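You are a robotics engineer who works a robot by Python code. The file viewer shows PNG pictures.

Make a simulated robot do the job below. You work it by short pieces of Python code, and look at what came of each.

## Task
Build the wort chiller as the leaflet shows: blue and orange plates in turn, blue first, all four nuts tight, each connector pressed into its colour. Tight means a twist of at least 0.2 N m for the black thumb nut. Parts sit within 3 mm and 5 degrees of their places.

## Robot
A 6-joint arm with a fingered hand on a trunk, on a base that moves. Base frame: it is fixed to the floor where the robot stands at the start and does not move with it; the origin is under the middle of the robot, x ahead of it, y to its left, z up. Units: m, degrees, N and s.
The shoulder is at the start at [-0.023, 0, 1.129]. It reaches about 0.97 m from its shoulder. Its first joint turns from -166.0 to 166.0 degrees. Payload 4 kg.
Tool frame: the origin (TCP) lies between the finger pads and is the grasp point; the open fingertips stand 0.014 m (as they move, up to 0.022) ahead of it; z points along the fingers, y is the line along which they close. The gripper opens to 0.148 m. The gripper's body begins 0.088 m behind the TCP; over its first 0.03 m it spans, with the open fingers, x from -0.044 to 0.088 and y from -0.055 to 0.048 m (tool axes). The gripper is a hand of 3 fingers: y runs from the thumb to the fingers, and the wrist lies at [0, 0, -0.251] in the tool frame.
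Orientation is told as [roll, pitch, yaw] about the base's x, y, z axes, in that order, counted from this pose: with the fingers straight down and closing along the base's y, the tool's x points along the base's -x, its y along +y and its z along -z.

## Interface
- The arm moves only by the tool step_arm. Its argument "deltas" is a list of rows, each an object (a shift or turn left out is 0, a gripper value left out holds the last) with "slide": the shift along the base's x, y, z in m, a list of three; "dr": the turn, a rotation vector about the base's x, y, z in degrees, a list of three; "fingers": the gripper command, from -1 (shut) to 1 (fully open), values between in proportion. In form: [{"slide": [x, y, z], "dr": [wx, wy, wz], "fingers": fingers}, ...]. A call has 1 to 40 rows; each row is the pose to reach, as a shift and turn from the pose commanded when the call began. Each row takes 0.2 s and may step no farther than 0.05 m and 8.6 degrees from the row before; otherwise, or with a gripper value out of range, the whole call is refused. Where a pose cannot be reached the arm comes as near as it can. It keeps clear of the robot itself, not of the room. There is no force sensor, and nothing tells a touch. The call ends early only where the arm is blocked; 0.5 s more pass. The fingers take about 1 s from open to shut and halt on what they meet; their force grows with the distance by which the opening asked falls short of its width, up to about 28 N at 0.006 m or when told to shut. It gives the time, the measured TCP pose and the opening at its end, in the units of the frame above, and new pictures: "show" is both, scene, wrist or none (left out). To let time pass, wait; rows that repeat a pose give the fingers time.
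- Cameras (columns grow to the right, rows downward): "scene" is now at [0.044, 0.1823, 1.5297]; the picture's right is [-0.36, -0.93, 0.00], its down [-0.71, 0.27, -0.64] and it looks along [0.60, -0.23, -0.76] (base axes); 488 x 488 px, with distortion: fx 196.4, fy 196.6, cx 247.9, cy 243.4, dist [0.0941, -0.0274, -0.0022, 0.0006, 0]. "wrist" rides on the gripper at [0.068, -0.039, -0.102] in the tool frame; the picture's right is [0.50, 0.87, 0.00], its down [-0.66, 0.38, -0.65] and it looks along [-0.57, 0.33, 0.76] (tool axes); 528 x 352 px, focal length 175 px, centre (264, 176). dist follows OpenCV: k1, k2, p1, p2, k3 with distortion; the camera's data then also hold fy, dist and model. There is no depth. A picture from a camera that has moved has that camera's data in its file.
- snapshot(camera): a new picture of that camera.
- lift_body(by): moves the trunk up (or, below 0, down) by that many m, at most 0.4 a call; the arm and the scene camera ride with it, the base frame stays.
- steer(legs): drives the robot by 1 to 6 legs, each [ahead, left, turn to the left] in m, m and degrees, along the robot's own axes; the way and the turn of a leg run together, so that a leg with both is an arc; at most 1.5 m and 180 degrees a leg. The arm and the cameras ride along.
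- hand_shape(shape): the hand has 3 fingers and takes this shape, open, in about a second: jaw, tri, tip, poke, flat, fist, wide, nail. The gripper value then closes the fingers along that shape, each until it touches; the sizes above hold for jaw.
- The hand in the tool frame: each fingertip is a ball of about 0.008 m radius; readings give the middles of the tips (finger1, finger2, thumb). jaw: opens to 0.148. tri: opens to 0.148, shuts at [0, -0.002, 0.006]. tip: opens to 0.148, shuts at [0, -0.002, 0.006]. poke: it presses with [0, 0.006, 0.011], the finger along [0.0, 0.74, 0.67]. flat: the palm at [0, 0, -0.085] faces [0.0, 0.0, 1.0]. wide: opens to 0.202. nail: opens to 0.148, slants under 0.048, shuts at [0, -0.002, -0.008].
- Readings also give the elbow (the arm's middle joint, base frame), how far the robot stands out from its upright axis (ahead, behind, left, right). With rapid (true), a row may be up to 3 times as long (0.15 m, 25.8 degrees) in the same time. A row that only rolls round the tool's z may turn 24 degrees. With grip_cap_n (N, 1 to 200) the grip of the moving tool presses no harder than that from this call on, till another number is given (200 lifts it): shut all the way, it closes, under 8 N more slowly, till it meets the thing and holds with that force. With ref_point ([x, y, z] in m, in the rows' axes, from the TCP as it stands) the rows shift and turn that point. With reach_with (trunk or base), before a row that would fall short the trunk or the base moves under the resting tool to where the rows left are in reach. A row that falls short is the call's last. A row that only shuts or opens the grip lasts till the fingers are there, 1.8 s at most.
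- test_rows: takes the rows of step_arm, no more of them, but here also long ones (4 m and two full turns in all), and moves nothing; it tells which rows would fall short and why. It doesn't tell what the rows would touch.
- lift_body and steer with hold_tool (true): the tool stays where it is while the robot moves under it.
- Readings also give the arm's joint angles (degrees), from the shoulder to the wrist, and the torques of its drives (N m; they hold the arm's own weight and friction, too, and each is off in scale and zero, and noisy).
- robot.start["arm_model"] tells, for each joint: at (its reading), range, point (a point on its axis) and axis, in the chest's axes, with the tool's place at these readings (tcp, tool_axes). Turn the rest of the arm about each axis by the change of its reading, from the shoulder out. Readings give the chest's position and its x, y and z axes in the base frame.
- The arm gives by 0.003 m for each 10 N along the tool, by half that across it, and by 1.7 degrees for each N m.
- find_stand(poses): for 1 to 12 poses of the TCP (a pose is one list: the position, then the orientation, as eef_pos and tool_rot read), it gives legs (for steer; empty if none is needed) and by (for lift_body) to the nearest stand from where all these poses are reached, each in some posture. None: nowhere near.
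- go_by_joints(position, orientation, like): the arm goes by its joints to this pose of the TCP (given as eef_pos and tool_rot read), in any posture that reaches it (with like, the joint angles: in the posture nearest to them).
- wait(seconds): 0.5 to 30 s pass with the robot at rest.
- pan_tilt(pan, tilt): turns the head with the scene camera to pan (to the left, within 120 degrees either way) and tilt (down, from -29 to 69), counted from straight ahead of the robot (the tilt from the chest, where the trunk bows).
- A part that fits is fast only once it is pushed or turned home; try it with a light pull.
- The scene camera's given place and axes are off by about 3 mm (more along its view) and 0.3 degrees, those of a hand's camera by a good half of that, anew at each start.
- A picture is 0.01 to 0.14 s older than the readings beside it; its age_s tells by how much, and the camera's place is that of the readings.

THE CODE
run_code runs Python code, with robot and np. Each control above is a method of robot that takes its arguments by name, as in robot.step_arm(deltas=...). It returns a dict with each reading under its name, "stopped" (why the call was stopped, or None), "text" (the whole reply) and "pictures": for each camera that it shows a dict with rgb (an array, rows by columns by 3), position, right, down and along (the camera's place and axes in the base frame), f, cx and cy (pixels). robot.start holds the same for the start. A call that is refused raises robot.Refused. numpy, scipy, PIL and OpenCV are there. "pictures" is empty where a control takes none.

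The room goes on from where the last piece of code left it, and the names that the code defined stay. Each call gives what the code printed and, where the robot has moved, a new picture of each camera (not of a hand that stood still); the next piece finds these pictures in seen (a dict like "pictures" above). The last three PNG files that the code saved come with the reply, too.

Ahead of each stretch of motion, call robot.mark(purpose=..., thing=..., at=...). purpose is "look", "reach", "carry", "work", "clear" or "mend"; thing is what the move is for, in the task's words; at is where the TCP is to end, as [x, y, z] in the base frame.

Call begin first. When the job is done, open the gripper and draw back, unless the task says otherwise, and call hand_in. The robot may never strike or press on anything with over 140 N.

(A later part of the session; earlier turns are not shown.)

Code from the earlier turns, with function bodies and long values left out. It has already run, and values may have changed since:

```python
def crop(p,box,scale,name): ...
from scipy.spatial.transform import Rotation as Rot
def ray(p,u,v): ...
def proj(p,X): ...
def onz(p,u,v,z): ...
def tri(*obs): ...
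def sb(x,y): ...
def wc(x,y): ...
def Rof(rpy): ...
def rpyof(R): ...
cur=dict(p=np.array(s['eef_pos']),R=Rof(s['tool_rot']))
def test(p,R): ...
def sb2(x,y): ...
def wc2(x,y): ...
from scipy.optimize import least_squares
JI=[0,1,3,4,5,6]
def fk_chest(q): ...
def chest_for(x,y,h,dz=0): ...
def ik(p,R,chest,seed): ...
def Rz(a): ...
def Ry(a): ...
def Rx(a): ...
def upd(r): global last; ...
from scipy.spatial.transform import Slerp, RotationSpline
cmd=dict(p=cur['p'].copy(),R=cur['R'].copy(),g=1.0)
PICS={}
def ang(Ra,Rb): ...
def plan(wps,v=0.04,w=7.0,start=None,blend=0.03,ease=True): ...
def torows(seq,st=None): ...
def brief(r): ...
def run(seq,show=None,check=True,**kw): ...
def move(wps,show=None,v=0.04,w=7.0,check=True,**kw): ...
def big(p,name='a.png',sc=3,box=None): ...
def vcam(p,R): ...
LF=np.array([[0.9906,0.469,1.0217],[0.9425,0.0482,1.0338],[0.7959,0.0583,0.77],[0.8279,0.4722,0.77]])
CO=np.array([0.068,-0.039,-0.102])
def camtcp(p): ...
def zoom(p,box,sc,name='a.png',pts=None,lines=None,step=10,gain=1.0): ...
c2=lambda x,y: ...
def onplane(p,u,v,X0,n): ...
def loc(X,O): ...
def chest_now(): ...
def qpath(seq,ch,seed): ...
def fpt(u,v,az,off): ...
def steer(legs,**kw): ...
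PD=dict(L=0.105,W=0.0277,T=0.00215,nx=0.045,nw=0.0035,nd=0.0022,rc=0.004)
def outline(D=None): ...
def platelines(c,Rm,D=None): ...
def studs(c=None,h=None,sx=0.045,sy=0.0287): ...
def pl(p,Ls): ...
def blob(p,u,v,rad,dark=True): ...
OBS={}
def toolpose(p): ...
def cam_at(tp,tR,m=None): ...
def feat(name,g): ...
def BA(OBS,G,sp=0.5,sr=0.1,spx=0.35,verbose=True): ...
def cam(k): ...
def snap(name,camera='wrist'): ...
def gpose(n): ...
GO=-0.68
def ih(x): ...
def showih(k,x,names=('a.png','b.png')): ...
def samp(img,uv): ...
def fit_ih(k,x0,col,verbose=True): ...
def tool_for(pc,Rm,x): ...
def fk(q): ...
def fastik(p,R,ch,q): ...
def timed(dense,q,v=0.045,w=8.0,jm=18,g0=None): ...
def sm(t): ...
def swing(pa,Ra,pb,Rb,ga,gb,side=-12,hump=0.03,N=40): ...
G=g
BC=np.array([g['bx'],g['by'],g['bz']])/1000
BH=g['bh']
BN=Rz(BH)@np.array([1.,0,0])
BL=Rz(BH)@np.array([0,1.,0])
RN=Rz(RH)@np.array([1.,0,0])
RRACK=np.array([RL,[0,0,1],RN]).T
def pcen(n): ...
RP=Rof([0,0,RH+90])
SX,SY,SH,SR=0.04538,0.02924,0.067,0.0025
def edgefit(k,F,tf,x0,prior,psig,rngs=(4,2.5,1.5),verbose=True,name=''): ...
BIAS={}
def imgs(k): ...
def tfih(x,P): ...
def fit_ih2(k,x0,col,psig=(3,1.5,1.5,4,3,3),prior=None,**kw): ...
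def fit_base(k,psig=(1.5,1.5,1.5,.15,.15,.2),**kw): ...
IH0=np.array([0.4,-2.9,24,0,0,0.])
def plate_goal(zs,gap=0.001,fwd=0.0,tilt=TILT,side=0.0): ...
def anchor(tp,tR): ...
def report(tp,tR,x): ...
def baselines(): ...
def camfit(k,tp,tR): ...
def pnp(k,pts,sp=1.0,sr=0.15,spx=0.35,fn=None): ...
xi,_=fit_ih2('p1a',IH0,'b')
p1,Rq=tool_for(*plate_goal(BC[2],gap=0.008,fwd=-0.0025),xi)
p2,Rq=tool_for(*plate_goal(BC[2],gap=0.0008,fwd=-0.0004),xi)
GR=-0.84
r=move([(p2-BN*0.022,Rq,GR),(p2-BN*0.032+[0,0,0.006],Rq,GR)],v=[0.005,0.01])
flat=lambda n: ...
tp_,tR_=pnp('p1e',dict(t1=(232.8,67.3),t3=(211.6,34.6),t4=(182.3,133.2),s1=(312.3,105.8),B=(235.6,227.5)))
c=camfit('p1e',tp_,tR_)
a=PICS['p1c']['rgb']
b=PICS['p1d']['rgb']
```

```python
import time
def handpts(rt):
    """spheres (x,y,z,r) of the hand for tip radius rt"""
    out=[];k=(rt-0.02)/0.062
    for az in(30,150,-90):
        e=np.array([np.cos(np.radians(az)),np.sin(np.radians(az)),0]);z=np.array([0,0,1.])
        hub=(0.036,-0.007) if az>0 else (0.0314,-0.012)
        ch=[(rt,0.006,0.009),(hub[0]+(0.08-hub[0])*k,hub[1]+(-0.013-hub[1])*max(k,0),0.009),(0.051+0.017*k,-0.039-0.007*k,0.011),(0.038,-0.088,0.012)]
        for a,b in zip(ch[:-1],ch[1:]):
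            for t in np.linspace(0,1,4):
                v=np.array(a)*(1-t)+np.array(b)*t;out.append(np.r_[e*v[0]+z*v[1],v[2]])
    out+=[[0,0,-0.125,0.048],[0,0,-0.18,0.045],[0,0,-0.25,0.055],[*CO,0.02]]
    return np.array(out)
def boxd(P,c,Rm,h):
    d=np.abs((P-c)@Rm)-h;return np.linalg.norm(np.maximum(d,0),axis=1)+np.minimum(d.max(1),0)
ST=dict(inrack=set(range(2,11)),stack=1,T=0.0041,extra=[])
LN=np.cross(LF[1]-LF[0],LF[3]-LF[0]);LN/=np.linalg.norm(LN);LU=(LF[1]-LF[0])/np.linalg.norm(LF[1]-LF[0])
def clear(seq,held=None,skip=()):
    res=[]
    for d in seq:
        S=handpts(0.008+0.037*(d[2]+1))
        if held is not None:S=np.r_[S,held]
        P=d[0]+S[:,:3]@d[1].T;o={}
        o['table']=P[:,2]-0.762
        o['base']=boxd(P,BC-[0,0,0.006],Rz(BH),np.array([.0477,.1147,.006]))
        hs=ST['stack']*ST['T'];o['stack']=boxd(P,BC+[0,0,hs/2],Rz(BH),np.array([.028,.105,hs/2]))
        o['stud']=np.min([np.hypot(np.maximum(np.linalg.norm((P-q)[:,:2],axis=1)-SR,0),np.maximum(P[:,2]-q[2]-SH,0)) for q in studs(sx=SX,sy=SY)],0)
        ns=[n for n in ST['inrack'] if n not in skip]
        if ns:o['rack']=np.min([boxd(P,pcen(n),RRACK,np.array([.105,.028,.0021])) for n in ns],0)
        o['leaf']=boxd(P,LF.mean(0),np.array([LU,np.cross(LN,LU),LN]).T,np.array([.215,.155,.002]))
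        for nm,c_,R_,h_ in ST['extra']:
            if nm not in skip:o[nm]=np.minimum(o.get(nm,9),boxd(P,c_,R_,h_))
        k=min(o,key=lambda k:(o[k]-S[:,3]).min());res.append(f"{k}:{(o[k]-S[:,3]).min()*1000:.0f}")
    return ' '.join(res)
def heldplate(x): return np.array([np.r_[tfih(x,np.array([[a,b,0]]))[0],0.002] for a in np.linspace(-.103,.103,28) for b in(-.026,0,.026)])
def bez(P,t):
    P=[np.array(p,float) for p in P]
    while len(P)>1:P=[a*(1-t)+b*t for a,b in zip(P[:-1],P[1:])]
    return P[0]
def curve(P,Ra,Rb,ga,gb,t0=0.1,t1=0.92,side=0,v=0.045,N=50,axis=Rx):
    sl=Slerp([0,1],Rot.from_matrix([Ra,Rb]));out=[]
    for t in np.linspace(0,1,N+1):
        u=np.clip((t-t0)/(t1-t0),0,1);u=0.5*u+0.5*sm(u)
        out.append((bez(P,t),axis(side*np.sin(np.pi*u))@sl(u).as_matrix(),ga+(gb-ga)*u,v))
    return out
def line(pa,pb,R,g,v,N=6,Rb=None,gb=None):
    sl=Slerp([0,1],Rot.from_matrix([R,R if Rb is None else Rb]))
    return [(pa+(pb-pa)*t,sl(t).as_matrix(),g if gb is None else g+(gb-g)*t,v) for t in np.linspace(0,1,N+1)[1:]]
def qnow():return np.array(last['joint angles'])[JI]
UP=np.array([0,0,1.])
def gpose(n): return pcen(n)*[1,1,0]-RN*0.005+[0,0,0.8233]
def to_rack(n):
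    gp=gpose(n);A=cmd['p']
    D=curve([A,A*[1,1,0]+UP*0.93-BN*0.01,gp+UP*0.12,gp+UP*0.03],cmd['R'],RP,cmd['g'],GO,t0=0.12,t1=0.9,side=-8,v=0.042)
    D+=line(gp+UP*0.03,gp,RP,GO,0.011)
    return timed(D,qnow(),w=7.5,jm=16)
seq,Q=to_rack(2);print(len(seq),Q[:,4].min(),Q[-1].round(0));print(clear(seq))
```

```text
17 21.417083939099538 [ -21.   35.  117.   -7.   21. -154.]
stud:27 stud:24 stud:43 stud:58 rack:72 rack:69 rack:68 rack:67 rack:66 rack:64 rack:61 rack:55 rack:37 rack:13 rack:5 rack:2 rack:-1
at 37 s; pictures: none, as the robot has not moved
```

```python
def settle(): time.sleep(0.5)
def pick(n,name):
    gp=gpose(n);seq,Q=to_rack(n)
    robot.mark(purpose='reach',thing=name,at=gp.tolist())
    r=run(seq)
    if r is None or r['stopped']:return False
    tp=np.array(r['fingertips']);settle();c=snap(f'g{n}')
    if cur['p'][2]-gp[2]>0.003 or tp[:,2].min()<0.0035: print('not down',tp);return False
    gq=gp+RN*0.0013
    r=run([(gq,RP,GO),(gq,RP,-1)],check=False);tp=np.array(r['fingertips']);print(tp.tolist())
    ok=cur['p'][2]-gp[2]<0.003 and tp[:,2].min()>0.003 and r['finger_gap']>0.002
    if ok:ST['inrack'].discard(n)
    return ok
def carry(n,name,x=None):
    x=np.array([0.9,-2.85,23.7,-0.3,0.7,-0.1]) if x is None else x
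    zs=BC[2]+ST['stack']*ST['T']
    pp,Rq=tool_for(*plate_goal(BC[2],gap=0.077,fwd=-0.003),x)
    A=cmd['p'];D=[(A,RP,-1,0.014)]+line(A,A+UP*0.03,RP,-1,0.014)
    D+=curve([A+UP*0.03,A+UP*0.15,pp+UP*0.07,pp],RP,Rq,-1,-1,t0=0.12,t1=0.92,side=-8,v=0.038)[1:]
    seq,Q=timed(D,qnow(),w=7,jm=15)
    print(len(seq),clear(seq,heldplate(x)))
    robot.mark(purpose='carry',thing=name,at=(pp-UP*(0.076-(zs-BC[2]))).tolist())
    r=run(seq);settle();return r
ok=pick(2,'first orange plate')
c=cam('g2');zoom(c,(190,80,350,240),6,'a.png',lines=pl(c,platelines(pcen(2),RRACK)+platelines(pcen(3),RRACK)))
if ok:
    r=carry(2,'first orange plate');c=snap('p2a')
    xi,st=fit_ih2('p2a',IH0,'o');tp_,tR_,xb,stb=fit_base('p2a');report(tp_,tR_,xi)
    c=camfit('p2a',tp_,tR_);cc,Ri=ih(xi)
    zoom(c,(190,0,500,250),5,'b.png',lines=pl(c,baselines()+platelines(tp_+tR_@cc,tR_@Ri)))
```

```text
t=40.8 p=[0.5315, -0.0858, 0.8242] rot=[-0.1, -0.1, 86.2] gap=0.0235 q=[-20.7, 34.7, 0.0, 117.3, -7.2, 21.2, -154.2] stopped=None err mm [-0.8 -0.7  0.9] deg 0.14
t=42.3 p=[0.5314, -0.0856, 0.8243] rot=[-0.1, -0.1, 86.2] gap=0.0068 q=[-20.6, 34.7, 0.0, 117.1, -7.1, 21.2, -154.3] stopped=None err mm [-2.2 -0.4  1. ] deg 0.14
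[[0.0077, 0.0055, 0.0041], [-0.0053, 0.0035, 0.0058], [0.0001, -0.0131, 0.006]]
16 rack:11 rack:19 rack:29 rack:32 rack:41 rack:49 rack:56 stud:48 stud:42 stud:43 stud:46 stud:47 stud:49 stud:41 stud:27 stud:11
t=45.9 p=[0.6054, 0.192, 0.872] rot=[-65.3, -0.4, 102.9] gap=0.0065 q=[-55.0, 51.6, 0.0, 112.4, -138.0, 60.1, -13.2] stopped=None err mm [-0.4  0.4 -0.1] deg 0.02
iho [-0.43 -3.41 24.71 -0.11  0.66 -0.39] {'inner': (21, 0.73, 0.71), 'top': (21, -0.48, 0.37), 'bot': (21, -0.2, 0.32), 'far': (14, 0.13, 0.33), 'notch': (6, 0.01, 0.09)}
base [ 1.63  0.2   1.5  -0.01 -0.04 -0.15] {'end': (14, 0.01, 0.08), 'near': (22, 0.0, 0.15), 'farb': (8, 0.02, 0.12), 'lend': (5, -0.01, 0.06)}
far notch floors R,L [ 25.9 -43.7  84.1] [25.9 46.7 83.8] near [-21.3 -43.6 101.2] [-21.3  46.8 100.8] far low corners z 79.2 78.4
at 46 s; pictures: scene, wrist, a.png, b.png
```

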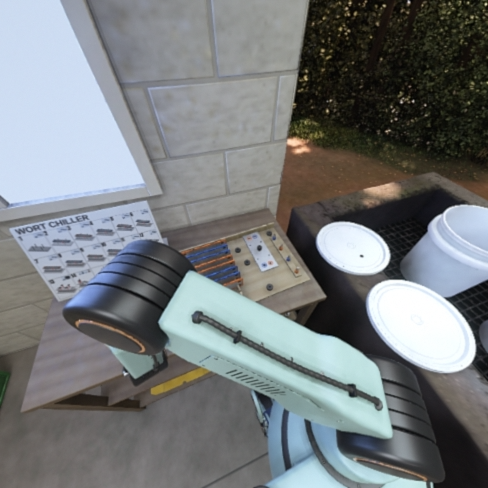

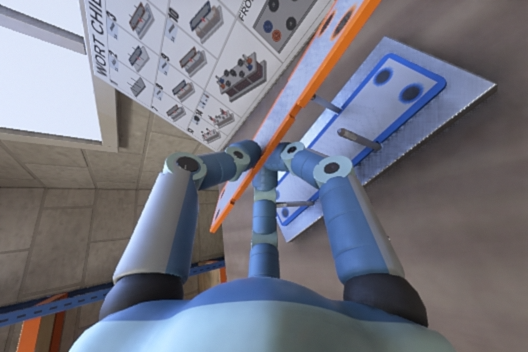

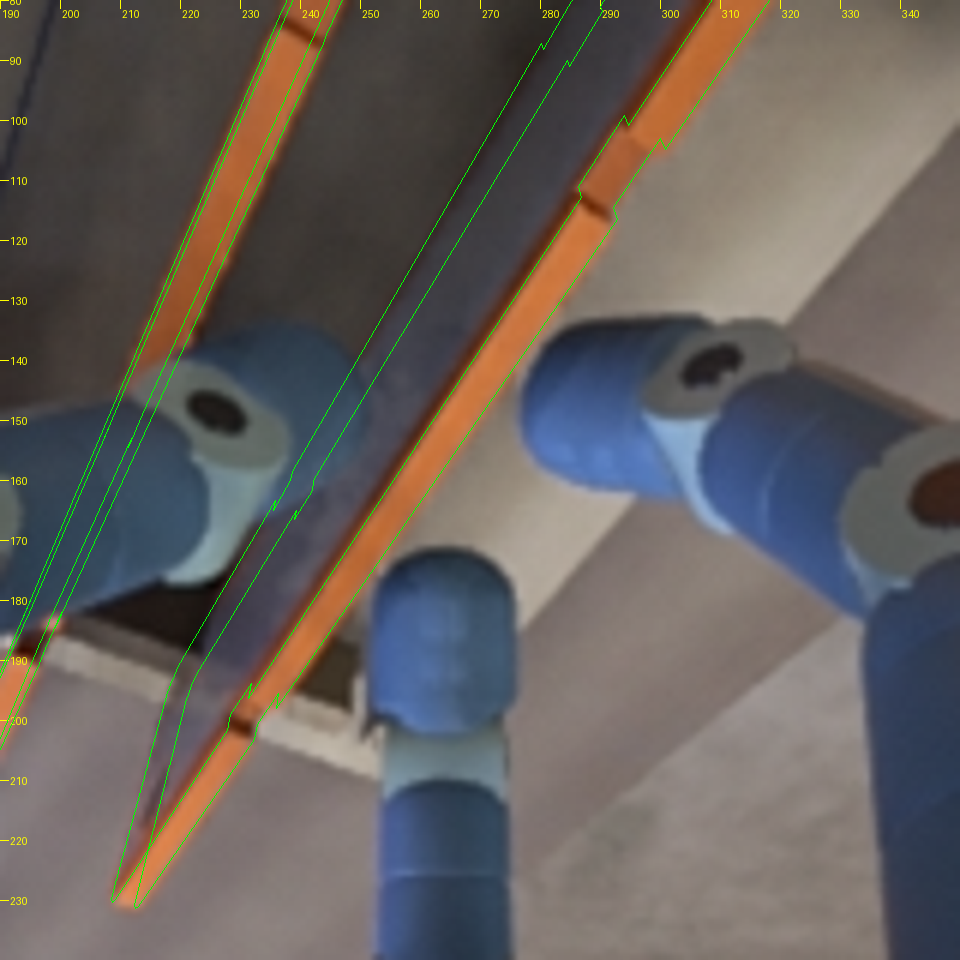

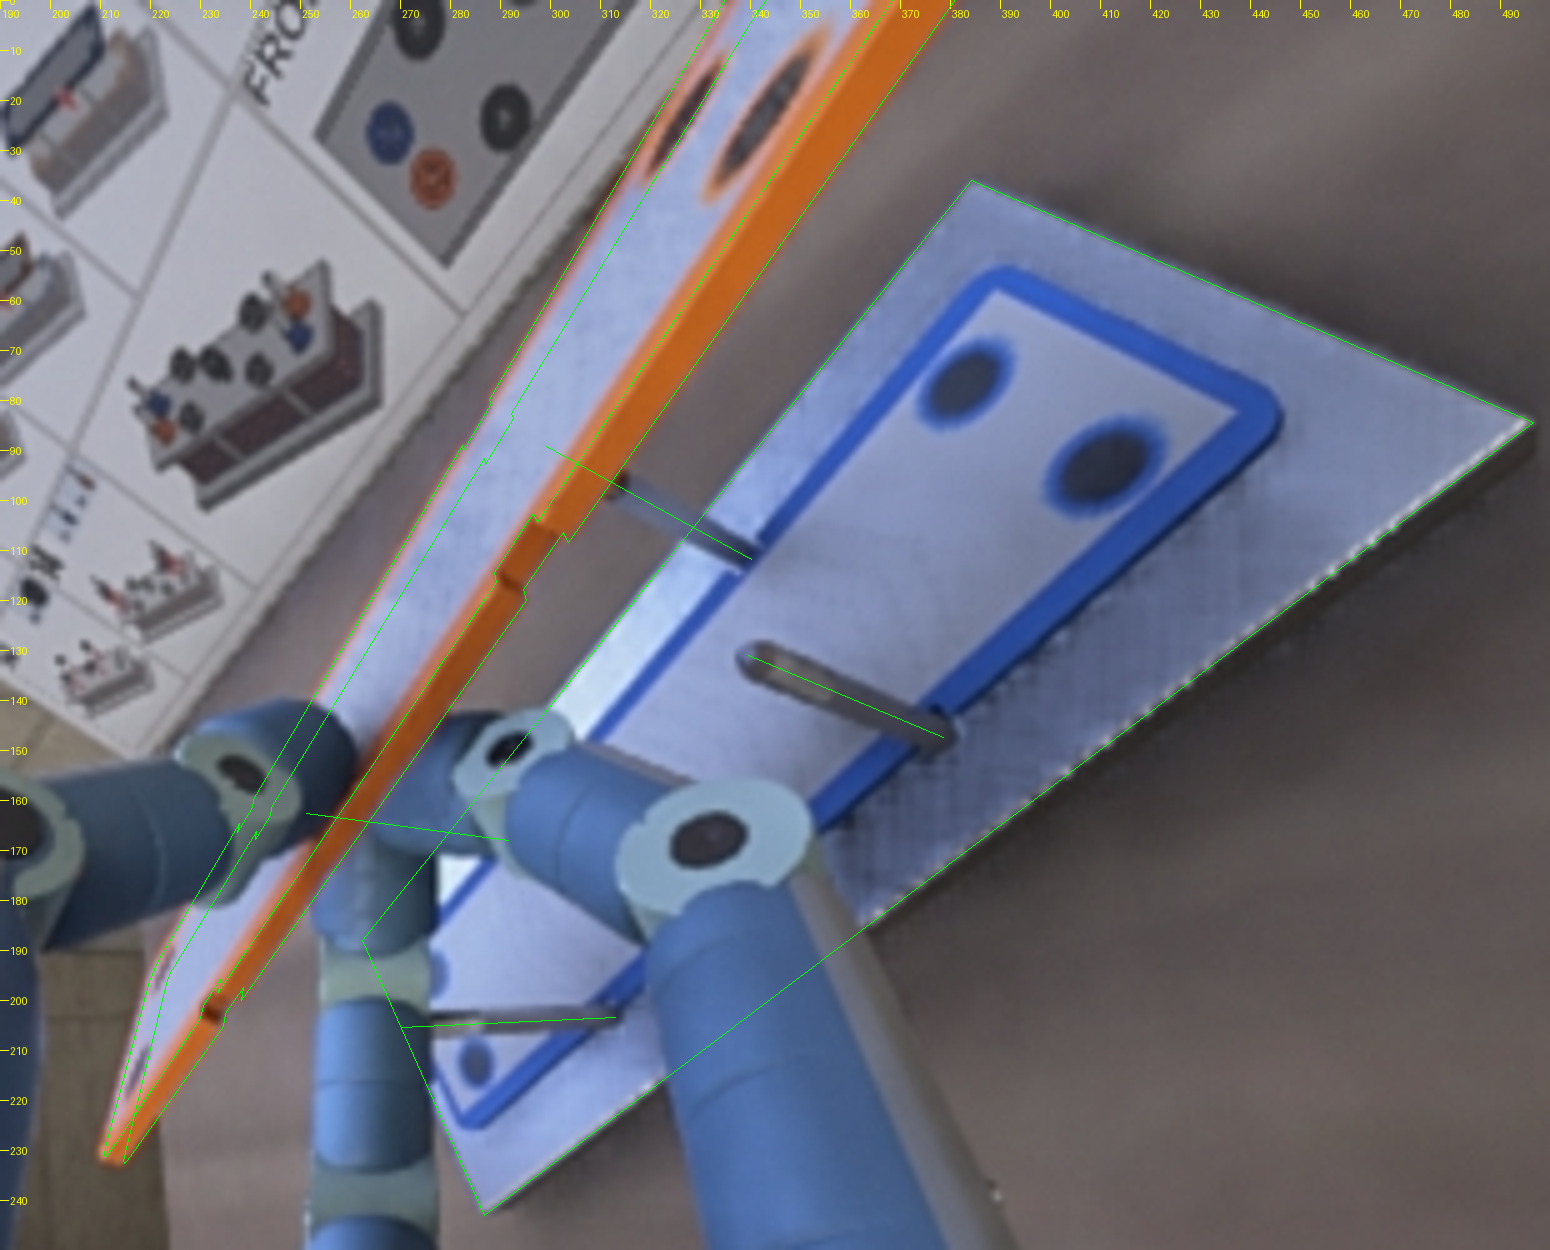

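```python
BIAS.update(ihoinner=-0.7,ihotop=0.5,ihobot=0.1,ihofar=-0.45,ihonotch=-0.2)
def measure(n,col):
    xi,st=fit_ih2(f'p{n}a',IH0,col);tp_,tR_,xb,stb=fit_base(f'p{n}a');report(tp_,tR_,xi)
    ok=np.abs(xi-IH0)[:3].max()<3 and np.abs(xi[3:]).max()<3 and st['notch'][0]>=5 and stb['lend'][0]>=3 and stb['farb'][0]>=4 and np.abs(xb[:3]).max()<3.5
    return ok,xi,tp_,tR_
def flat(n,T=None):
    T=T or ST['T'];return platelines(BC+[0,0,T*(n-0.5)],np.array([-BL,BN,[0,0,1]]).T,dict(PD,T=T/2))
def lay(n,name,xi,tp_,tR_):
    zs=BC[2]+ST['stack']*ST['T']
    anchor(tp_,tR_)
    p0,Rq=tool_for(*plate_goal(BC[2],gap=0.069,fwd=-0.003),xi)
    p1,_=tool_for(*plate_goal(zs,gap=0.008,fwd=-0.0027),xi)
    p2,_=tool_for(*plate_goal(zs,gap=0.001,fwd=-0.0009),xi)
    seq=plan([(p0,Rq),(p1,Rq),(p2,Rq)],v=[0.007,0.014,0.005])+[(p2,Rq,-1)]
    r=run(seq);settle();c=snap(f'p{n}c');print(r['fingertips'])
    if r['stopped'] or np.linalg.norm(cur['p']-p2)>0.004 or min(t[2] for t in r['fingertips'])<0.002:print('held up');return False
    robot.mark(purpose='clear',thing=name,at=(p2-BN*0.032).tolist())
    r=run([(p2,Rq,GR)]+plan([(p2-BN*0.022,Rq,GR),(p2-BN*0.032+[0,0,0.006],Rq,GR)],v=[0.0055,0.01],start=dict(p=p2,R=Rq,g=GR)))
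    settle();c=snap(f'p{n}e');ST['stack']+=1
    zoom(c,(170,0,450,250),5,'b.png',lines=pl(c,flat(ST['stack'])));return True
ok,xi,tp_,tR_=measure(2,'o')
if ok: lay(2,'first orange plate',xi,tp_,tR_);zoom(cam('p2c'),(200,30,350,160),8,'a.png')
```

```text
iho [-0.59 -3.71 24.65  0.33  0.56 -0.22] {'inner': (21, 0.1, 0.83), 'top': (21, 0.01, 0.21), 'bot': (21, -0.11, 0.18), 'far': (14, -0.04, 0.31), 'notch': (6, 0.01, 0.11)}
base [ 1.63  0.2   1.5  -0.01 -0.04 -0.15] {'end': (14, 0.01, 0.08), 'near': (22, 0.0, 0.15), 'farb': (8, 0.02, 0.12), 'lend': (5, -0.01, 0.06)}
far notch floors R,L [ 26.  -43.5  84.5] [26.  46.9 84.4] near [-21.3 -43.5 101.1] [-21.3  46.9 101.1] far low corners z 79.3 79.3
t=47.8 p=[0.6055, 0.189, 0.8009] rot=[-64.7, -0.4, 102.9] gap=0.0066 q=[-53.8, 61.8, 0.0, 106.7, -140.7, 62.7, -9.7] stopped=None err mm [-1.6 -1.4  0.9] deg 0.18
[[0.0053, 0.0042, 0.0029], [-0.0043, 0.0043, 0.004], [0.0003, -0.0119, 0.005]]
t=50.2 p=[0.5748, 0.1822, 0.806] rot=[-64.7, -0.4, 102.8] gap=0.012 q=[-56.3, 60.6, 0.0, 111.9, -139.3, 65.9, -7.2] stopped=None err mm [-1.  -1.4 -0. ] deg 0.08
at 50 s; pictures: scene, wrist, b.png, a.png
```

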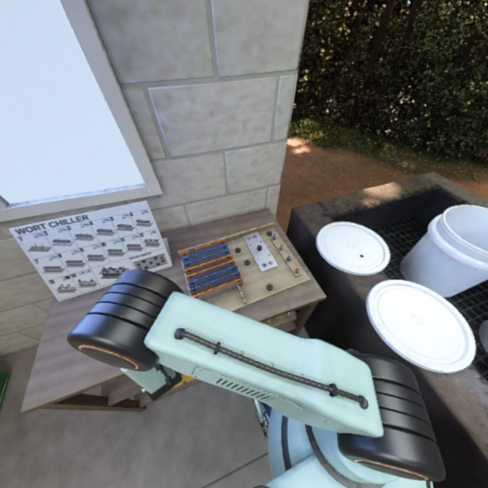

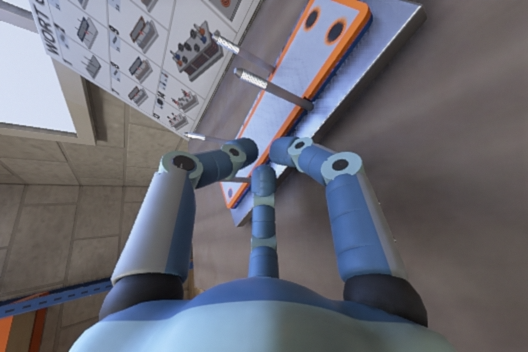

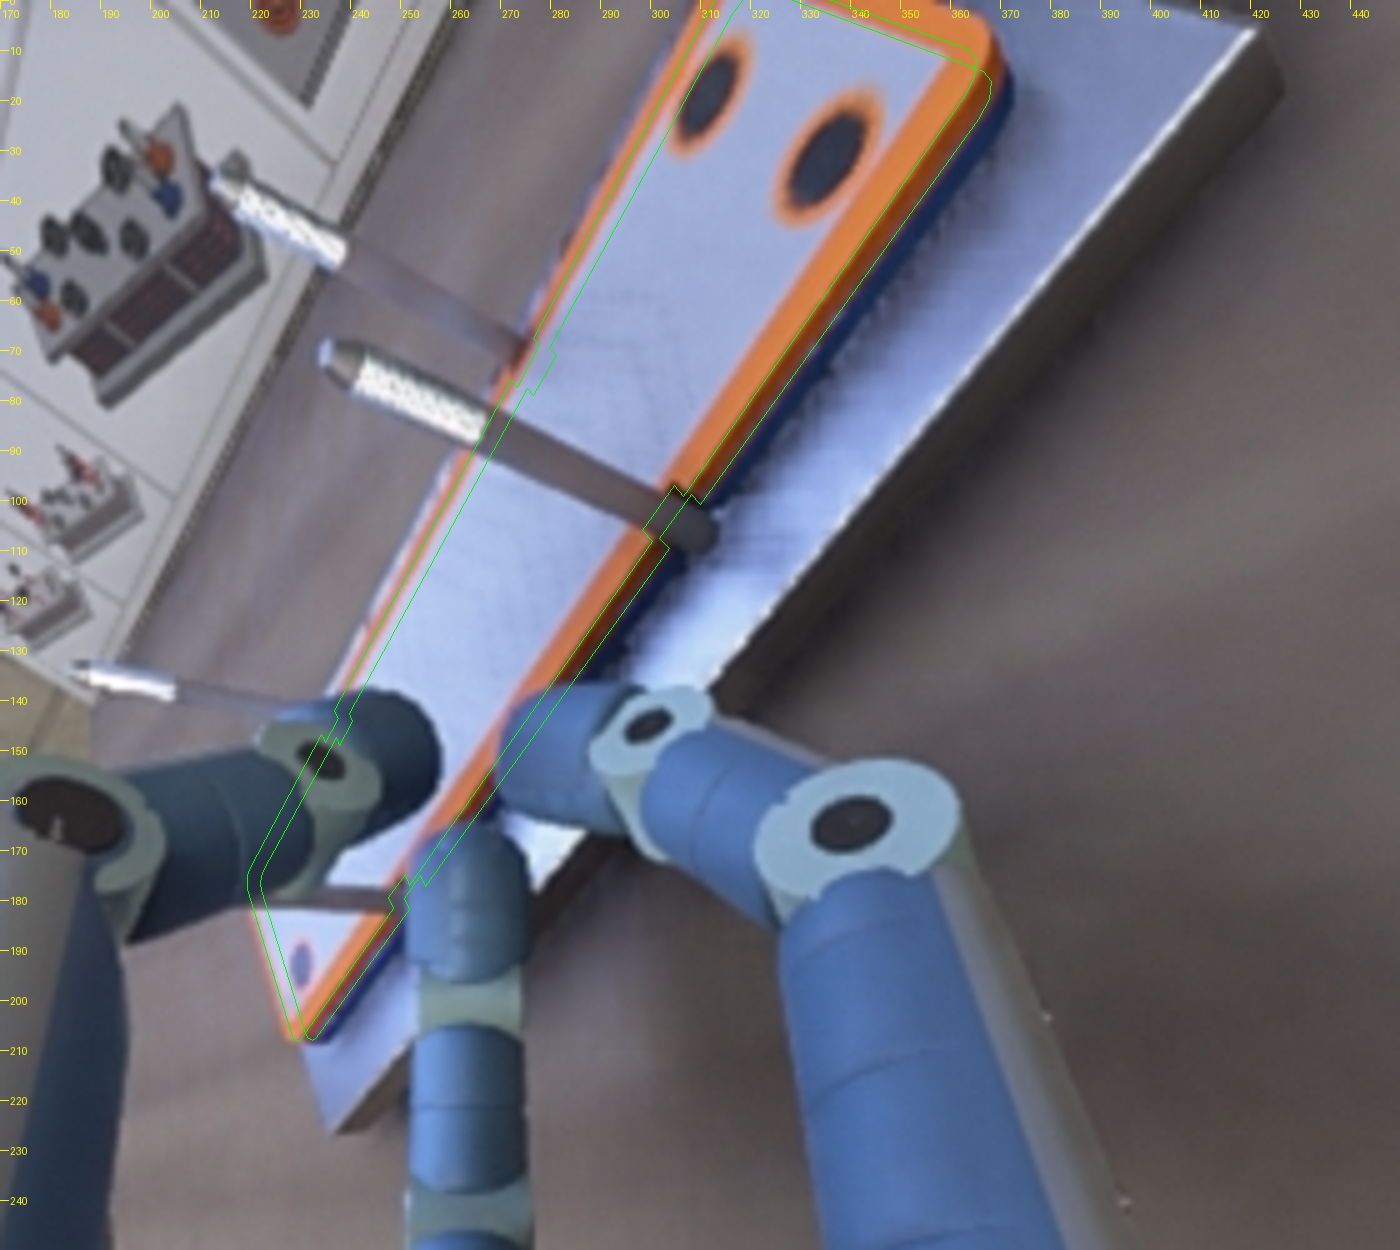

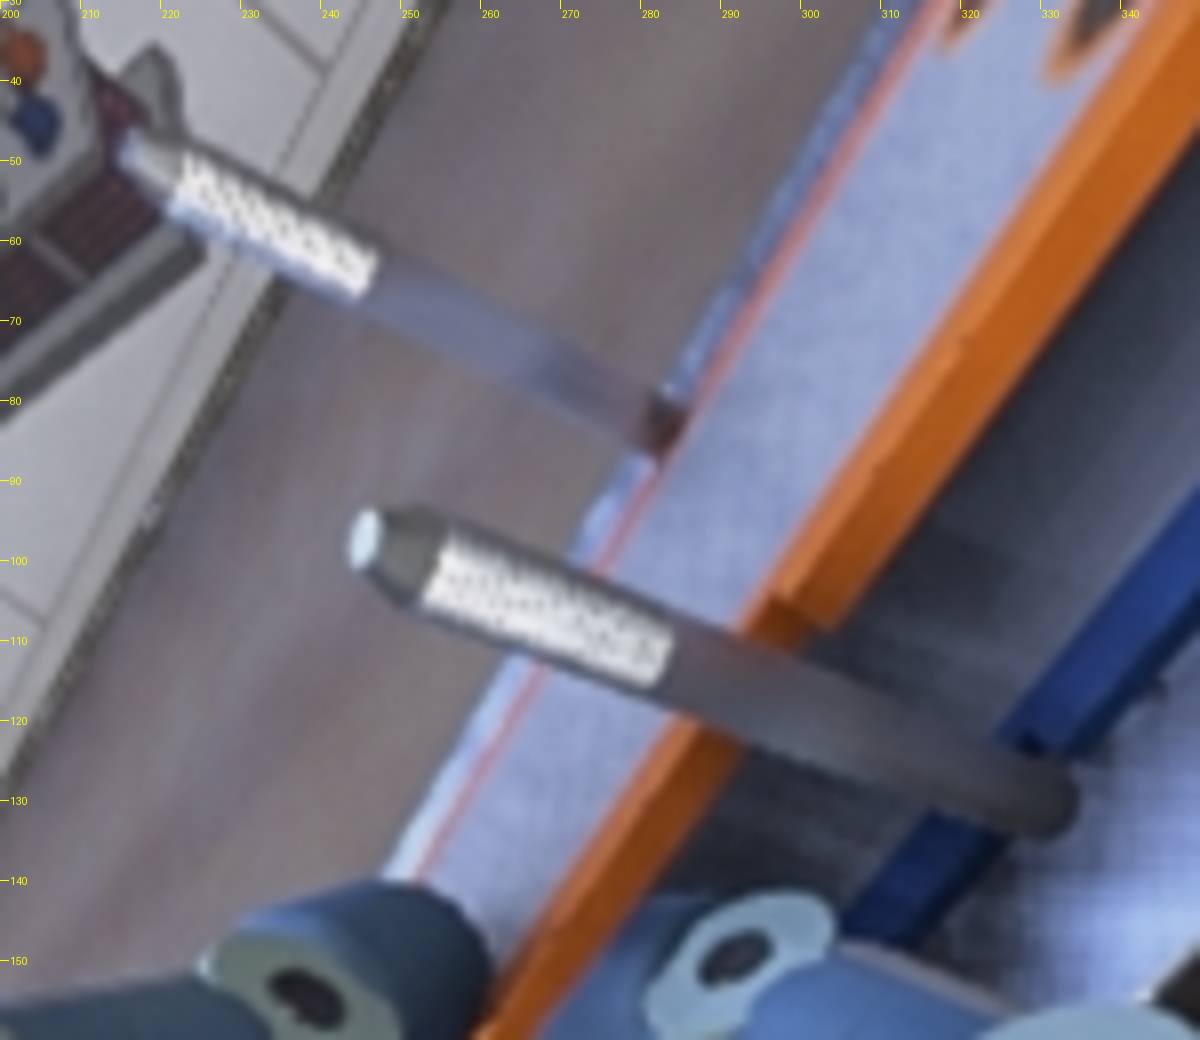

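```python
OBS['p2e']=dict(t1=(235.3,70.7),t3=(212.8,36.2),t4=(183.8,133.8),A=(421.5,6),B=(236.2,226.5))
tp_,tR_=pnp('p2e',OBS['p2e'],sp=1.5);c=camfit('p2e',tp_,tR_)
def holes(c,guess,z0):
    B=[blob(c,u,v,r_) for u,v,r_ in guess];print(B)
    for z in z0:
        print(z,[(Rz(BH).T@(onz(c,b[0],b[1],BC[2]+z/1000)-BC)*1000)[:2].round(1) for b in B])
holes(c,[(311.5,19,12),(335.5,31.5,13),(230.3,192.6,5)],[8,9,10])
zoom(c,(290,0,430,130),10,'a.png',lines=pl(c,baselines()+flat(1,0.0045)+flat(2,0.0045)))
tp_,tR_,xb,stb=fit_base('p2a');c=camfit('p2a',tp_,tR_)
holes(c,[(383,76.5,10),(411,93.3,11),(285.3,212.2,4)],[4,4.5,5])
zoom(c,(360,40,460,160),11,'b.png',lines=pl(c,flat(1,0.0045)))
x,_=fit_ih2('p2c',xi,'o',psig=(.1,1.5,.3,4,1,1),prior=xi)
```

```text
pnp [ 0.4   0.43 -0.72  0.02  0.09  0.19] [ 0.1  0.2  0.3 -0.3  0.3  0.2 -0.3 -0.3 -0.6  0.5]
[(np.float64(311.61), np.float64(19.24), np.float64(129.1)), (np.float64(335.41), np.float64(31.85), np.float64(196.4)), (np.float64(230.32), np.float64(193.51), np.float64(33.0))]
8 [array([ 16.9, -89.4]), array([-13.6, -89.6]), array([-13.9,  90. ])]
9 [array([ 15.4, -89.3]), array([-14.7, -89.4]), array([-15.1,  88.4])]
10 [array([ 14. , -89.1]), array([-15.8, -89.2]), array([-16.2,  86.9])]
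base [ 1.63  0.2   1.5  -0.01 -0.04 -0.15] {'end': (14, 0.01, 0.08), 'near': (22, 0.0, 0.15), 'farb': (8, 0.02, 0.12), 'lend': (5, -0.01, 0.06)}
[(np.float64(382.96), np.float64(76.88), np.float64(129.5)), (np.float64(410.94), np.float64(93.64), np.float64(180.9)), (np.float64(285.31), np.float64(213.01), np.float64(33.9))]
4 [array([ 16.1, -88.9]), array([-14.4, -89. ]), array([-15.3,  89.2])]
4.5 [array([ 15.7, -88.8]), array([-14.6, -89. ]), array([-15.6,  88.8])]
5 [array([ 15.4, -88.8]), array([-14.9, -88.9]), array([-15.8,  88.3])]
iho [-0.61 -3.8  24.32  0.66  2.33 -0.75] {'inner': (19, 0.09, 0.71), 'top': (20, -0.01, 0.37), 'bot': (20, 0.13, 0.17), 'far': (11, 0.02, 0.09), 'notch': (6, 0.02, 0.29)}
at 50 s; pictures: a.png, b.png
```

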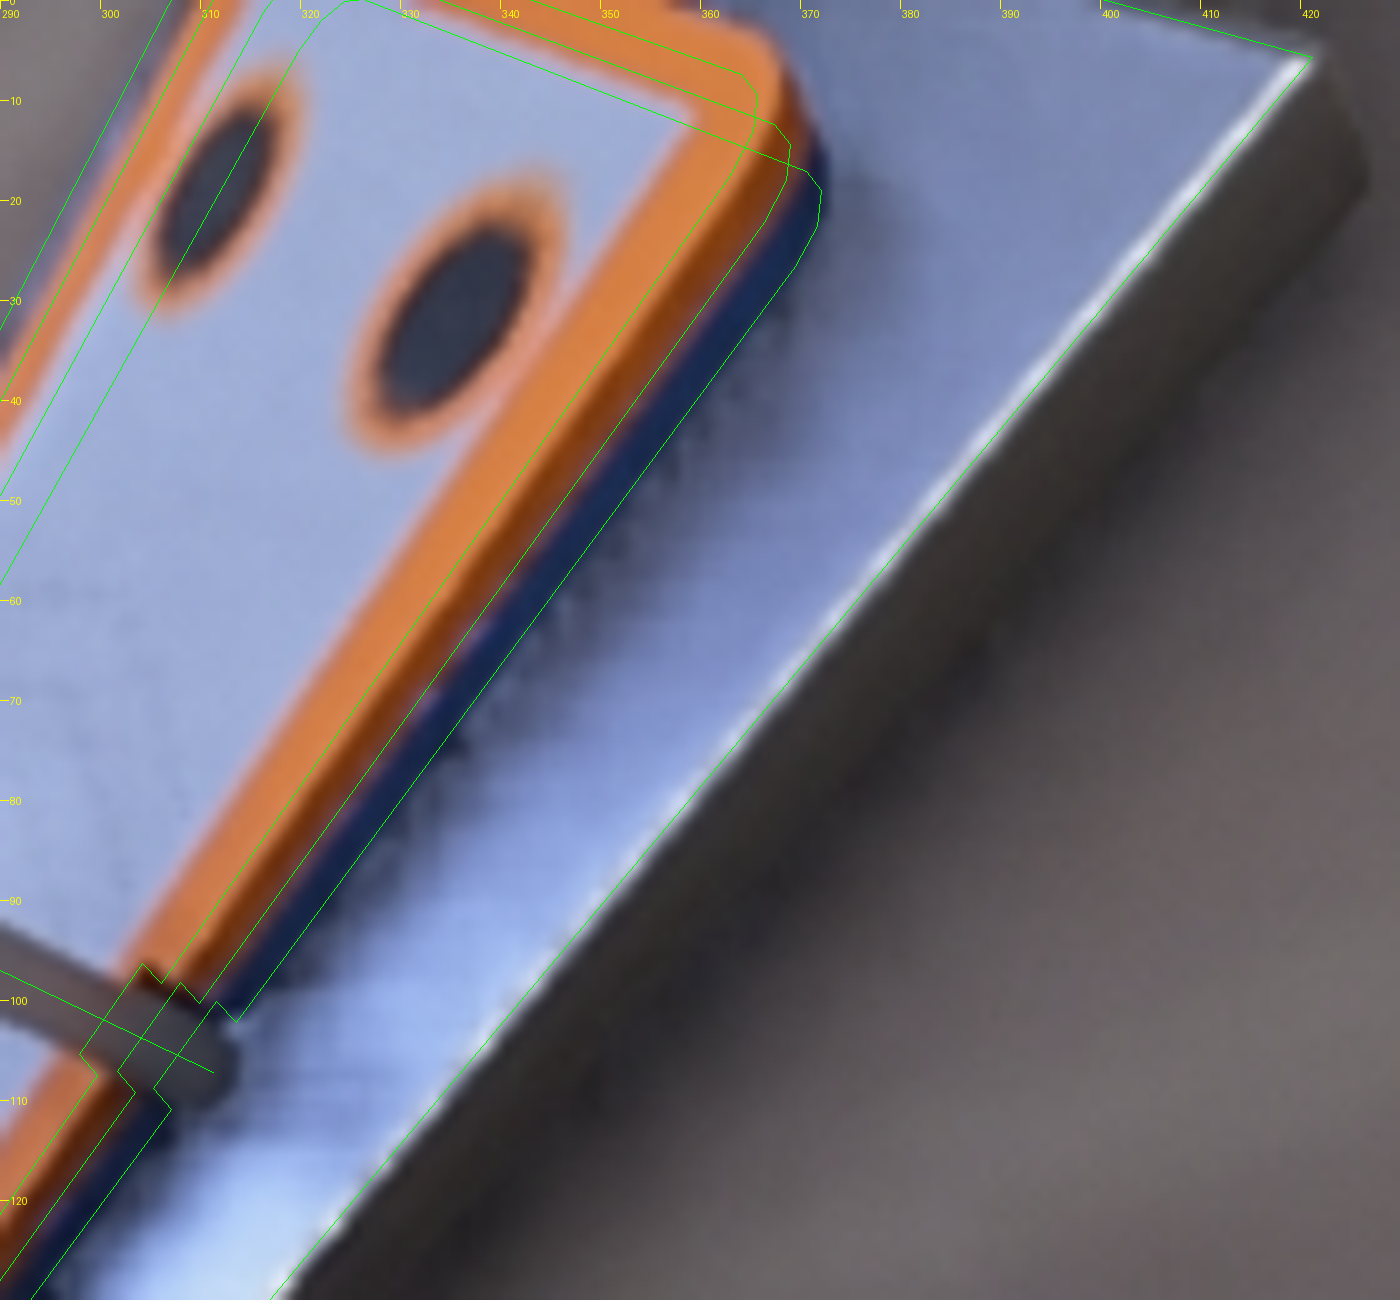

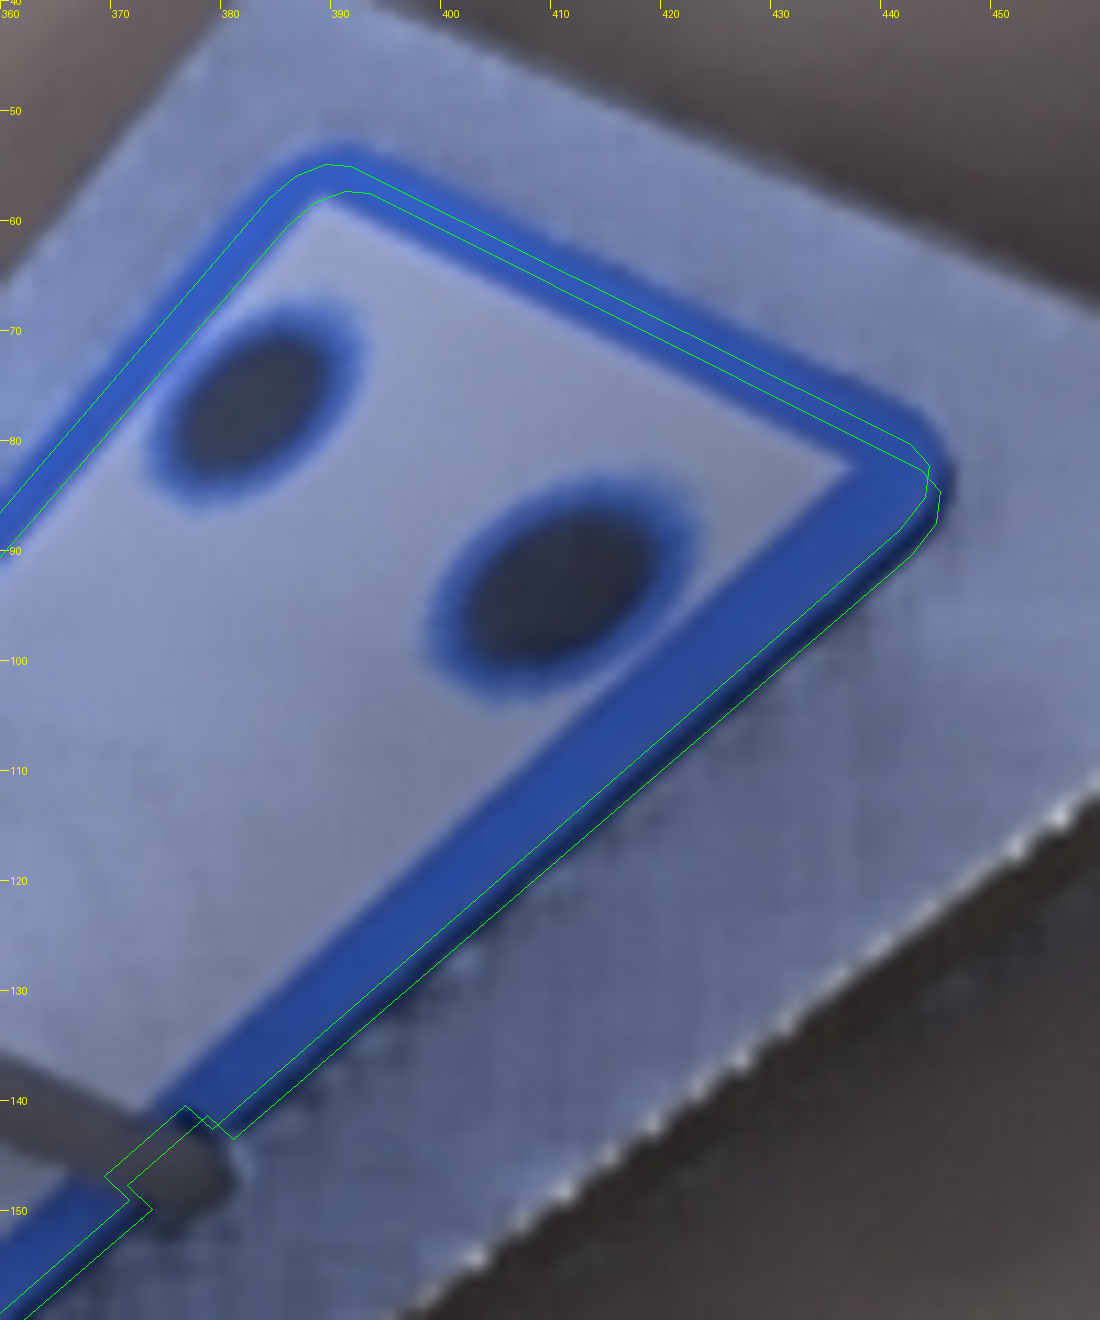

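```python
ST['T']=0.0045
def lay(n,name,xi,tp_,tR_,gap=0.002,fwd=-0.0014):
    zs=BC[2]+ST['stack']*ST['T']
    anchor(tp_,tR_)
    p0,Rq=tool_for(*plate_goal(BC[2],gap=0.069,fwd=-0.0033),xi)
    p1,_=tool_for(*plate_goal(zs,gap=0.009,fwd=-0.003),xi)
    p2,_=tool_for(*plate_goal(zs,gap=gap,fwd=fwd),xi)
    seq=plan([(p0,Rq),(p1,Rq),(p2,Rq)],v=[0.007,0.014,0.005])+[(p2,Rq,-1)]
    r=run(seq);settle();c=snap(f'p{n}c');print(r['fingertips'])
    if r['stopped'] or np.linalg.norm(cur['p']-p2)>0.0045 or min(t[2] for t in r['fingertips'])<0.001:print('held up');return False
    robot.mark(purpose='clear',thing=name,at=(p2-BN*0.032).tolist())
    r=run([(p2,Rq,GR)]+plan([(p2-BN*0.022,Rq,GR),(p2-BN*0.032+[0,0,0.006],Rq,GR)],v=[0.0055,0.01],start=dict(p=p2,R=Rq,g=GR)))
    settle();c=snap(f'p{n}e');ST['stack']+=1
    zoom(c,(170,0,450,250),5,'b.png',lines=pl(c,flat(ST['stack'])));return True
for off in (0.004,0.0045,0.005):
  for g_ in (-0.68,-0.71):
    gp=pcen(4)*[1,1,0]-RN*off+[0,0,0.8233]
    print(off,g_,[clear([(gp,RP,g_)],skip=[k for k in range(1,11) if k!=n]) for n in (3,4,5)])
```

```text
0.004 -0.68 ['rack:0', 'rack:3', 'rack:-2']
0.004 -0.71 ['rack:1', 'rack:2', 'rack:-1']
0.0045 -0.68 ['rack:-0', 'rack:3', 'rack:-1']
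0.0045 -0.71 ['rack:0', 'rack:3', 'rack:-0']
0.005 -0.68 ['rack:-1', 'rack:4', 'rack:-1']
0.005 -0.71 ['rack:-0', 'rack:3', 'rack:0']
at 50 s; pictures: none, as the robot has not moved
```

```python
AN=dict(dp=np.zeros(3),dR=np.eye(3))
tp_,tR_,xb,stb=fit_base('p2a',verbose=False)
AN['dp']=tp_-PICS['p2a']['cp'];AN['dR']=tR_@PICS['p2a']['cR'].T
def anchor(tp,tR):
    AN['dp']=AN['dp']+tp-cmd['p'];AN['dR']=tR@cmd['R'].T@AN['dR'];cmd['p']=tp.copy();cmd['R']=tR.copy()
def unanchor():
    cmd['p']=cmd['p']-AN['dp'];cmd['R']=AN['dR'].T@cmd['R'];AN['dp']=np.zeros(3);AN['dR']=np.eye(3)
unanchor();cmd['p']=cmd['p']+[-0.0007,-0.0005,0.0005]
def gpose(n): return pcen(n)*[1,1,0]-RN*0.0048+[0,0,0.8243 if (n-1) in ST['inrack'] else 0.8235]
def cycle(n,col,name,place=True):
    global GO
    GO=-0.70 if (n-1) in ST['inrack'] else -0.68
    unanchor()
    ok=pick(n,name)
    c=cam(f'g{n}');zoom(c,(190,80,350,240),5,'a.png',lines=pl(c,platelines(pcen(n),RRACK)))
    if not ok:return False
    r=carry(n,name);c=snap(f'p{n}a')
    ok,xi,tp_,tR_=measure(n,col)
    c=camfit(f'p{n}a',tp_,tR_);cc,Ri=ih(xi)
    zoom(c,(190,0,500,250),4,'c.png',lines=pl(c,baselines()+platelines(tp_+tR_@cc,tR_@Ri)))
    if ok and place:return lay(n,name,xi,tp_,tR_)
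    return False
cycle(4,'b','second blue plate')
```

```text
t=54.0 p=[0.5972, -0.0901, 0.8245] rot=[0.1, 0.1, 86.3] gap=0.0226 q=[-18.4, 39.6, 0.0, 104.2, -4.8, 29.3, -159.1] stopped=None err mm [ 0.7 -0.8  0.2] deg 0.18
t=55.6 p=[0.5984, -0.0896, 0.8242] rot=[0.1, 0.1, 86.2] gap=0.0059 q=[-18.4, 39.7, 0.0, 104.1, -4.8, 29.3, -159.1] stopped=None err mm [ 0.6 -0.2 -0.1] deg 0.14
[[0.0053, 0.0049, 0.0035], [-0.0046, 0.0034, 0.0053], [0.0001, -0.0091, 0.0048]]
16 rack:9 rack:17 rack:27 rack:36 rack:48 rack:56 stud:50 stud:41 stud:41 stud:45 stud:50 stud:52 stud:44 stud:40 stud:27 stud:11
t=59.2 p=[0.6056, 0.1943, 0.8727] rot=[-65.4, -0.5, 103.1] gap=0.0059 q=[-55.0, 51.8, 0.0, 112.2, -138.1, 60.1, -13.1] stopped=None err mm [-0.2  2.7  0.6] deg 0.24
ihb [ 2.9  -4.02 21.79  1.37  2.71 -1.62] {'inner': (20, -0.26, 0.48), 'top': (11, 0.67, 0.89), 'bot': (8, -0.25, 0.39), 'far': (14, -0.01, 0.25), 'notch': (5, 0.01, 0.2)}
base [ 0.93  0.87 -0.05  0.01 -0.01 -0.12] {'end': (14, 0.01, 0.06), 'near': (22, 0.0, 0.12), 'farb': (8, -0.0, 0.12), 'lend': (5, 0.0, 0.04)}
far notch floors R,L [ 23.  -45.9  87.2] [24.9 44.5 83.9] near [-24.7 -44.2 102.9] [-22.7  46.1  99.6] far low corners z 84.0 76.8
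t=61.1 p=[0.6063, 0.1906, 0.807] rot=[-64.0, -2.5, 104.1] gap=0.0063 q=[-52.9, 60.4, 0.0, 108.0, -143.6, 61.3, -7.2] stopped=None err mm [-2.1 -2.9  2.1] deg 0.35
[[0.0053, 0.0049, 0.0035], [-0.0046, 0.0034, 0.0053], [-0.0004, -0.0109, 0.004]]
t=63.6 p=[0.5772, 0.1847, 0.8106] rot=[-63.7, -2.5, 104.0] gap=0.0117 q=[-55.2, 59.1, 0.0, 112.9, -142.4, 64.3, -5.1] stopped=None err mm [ 0.  -2.  -0.3] deg 0.15
at 64 s; pictures: scene, wrist, a.png, c.png, b.png
```

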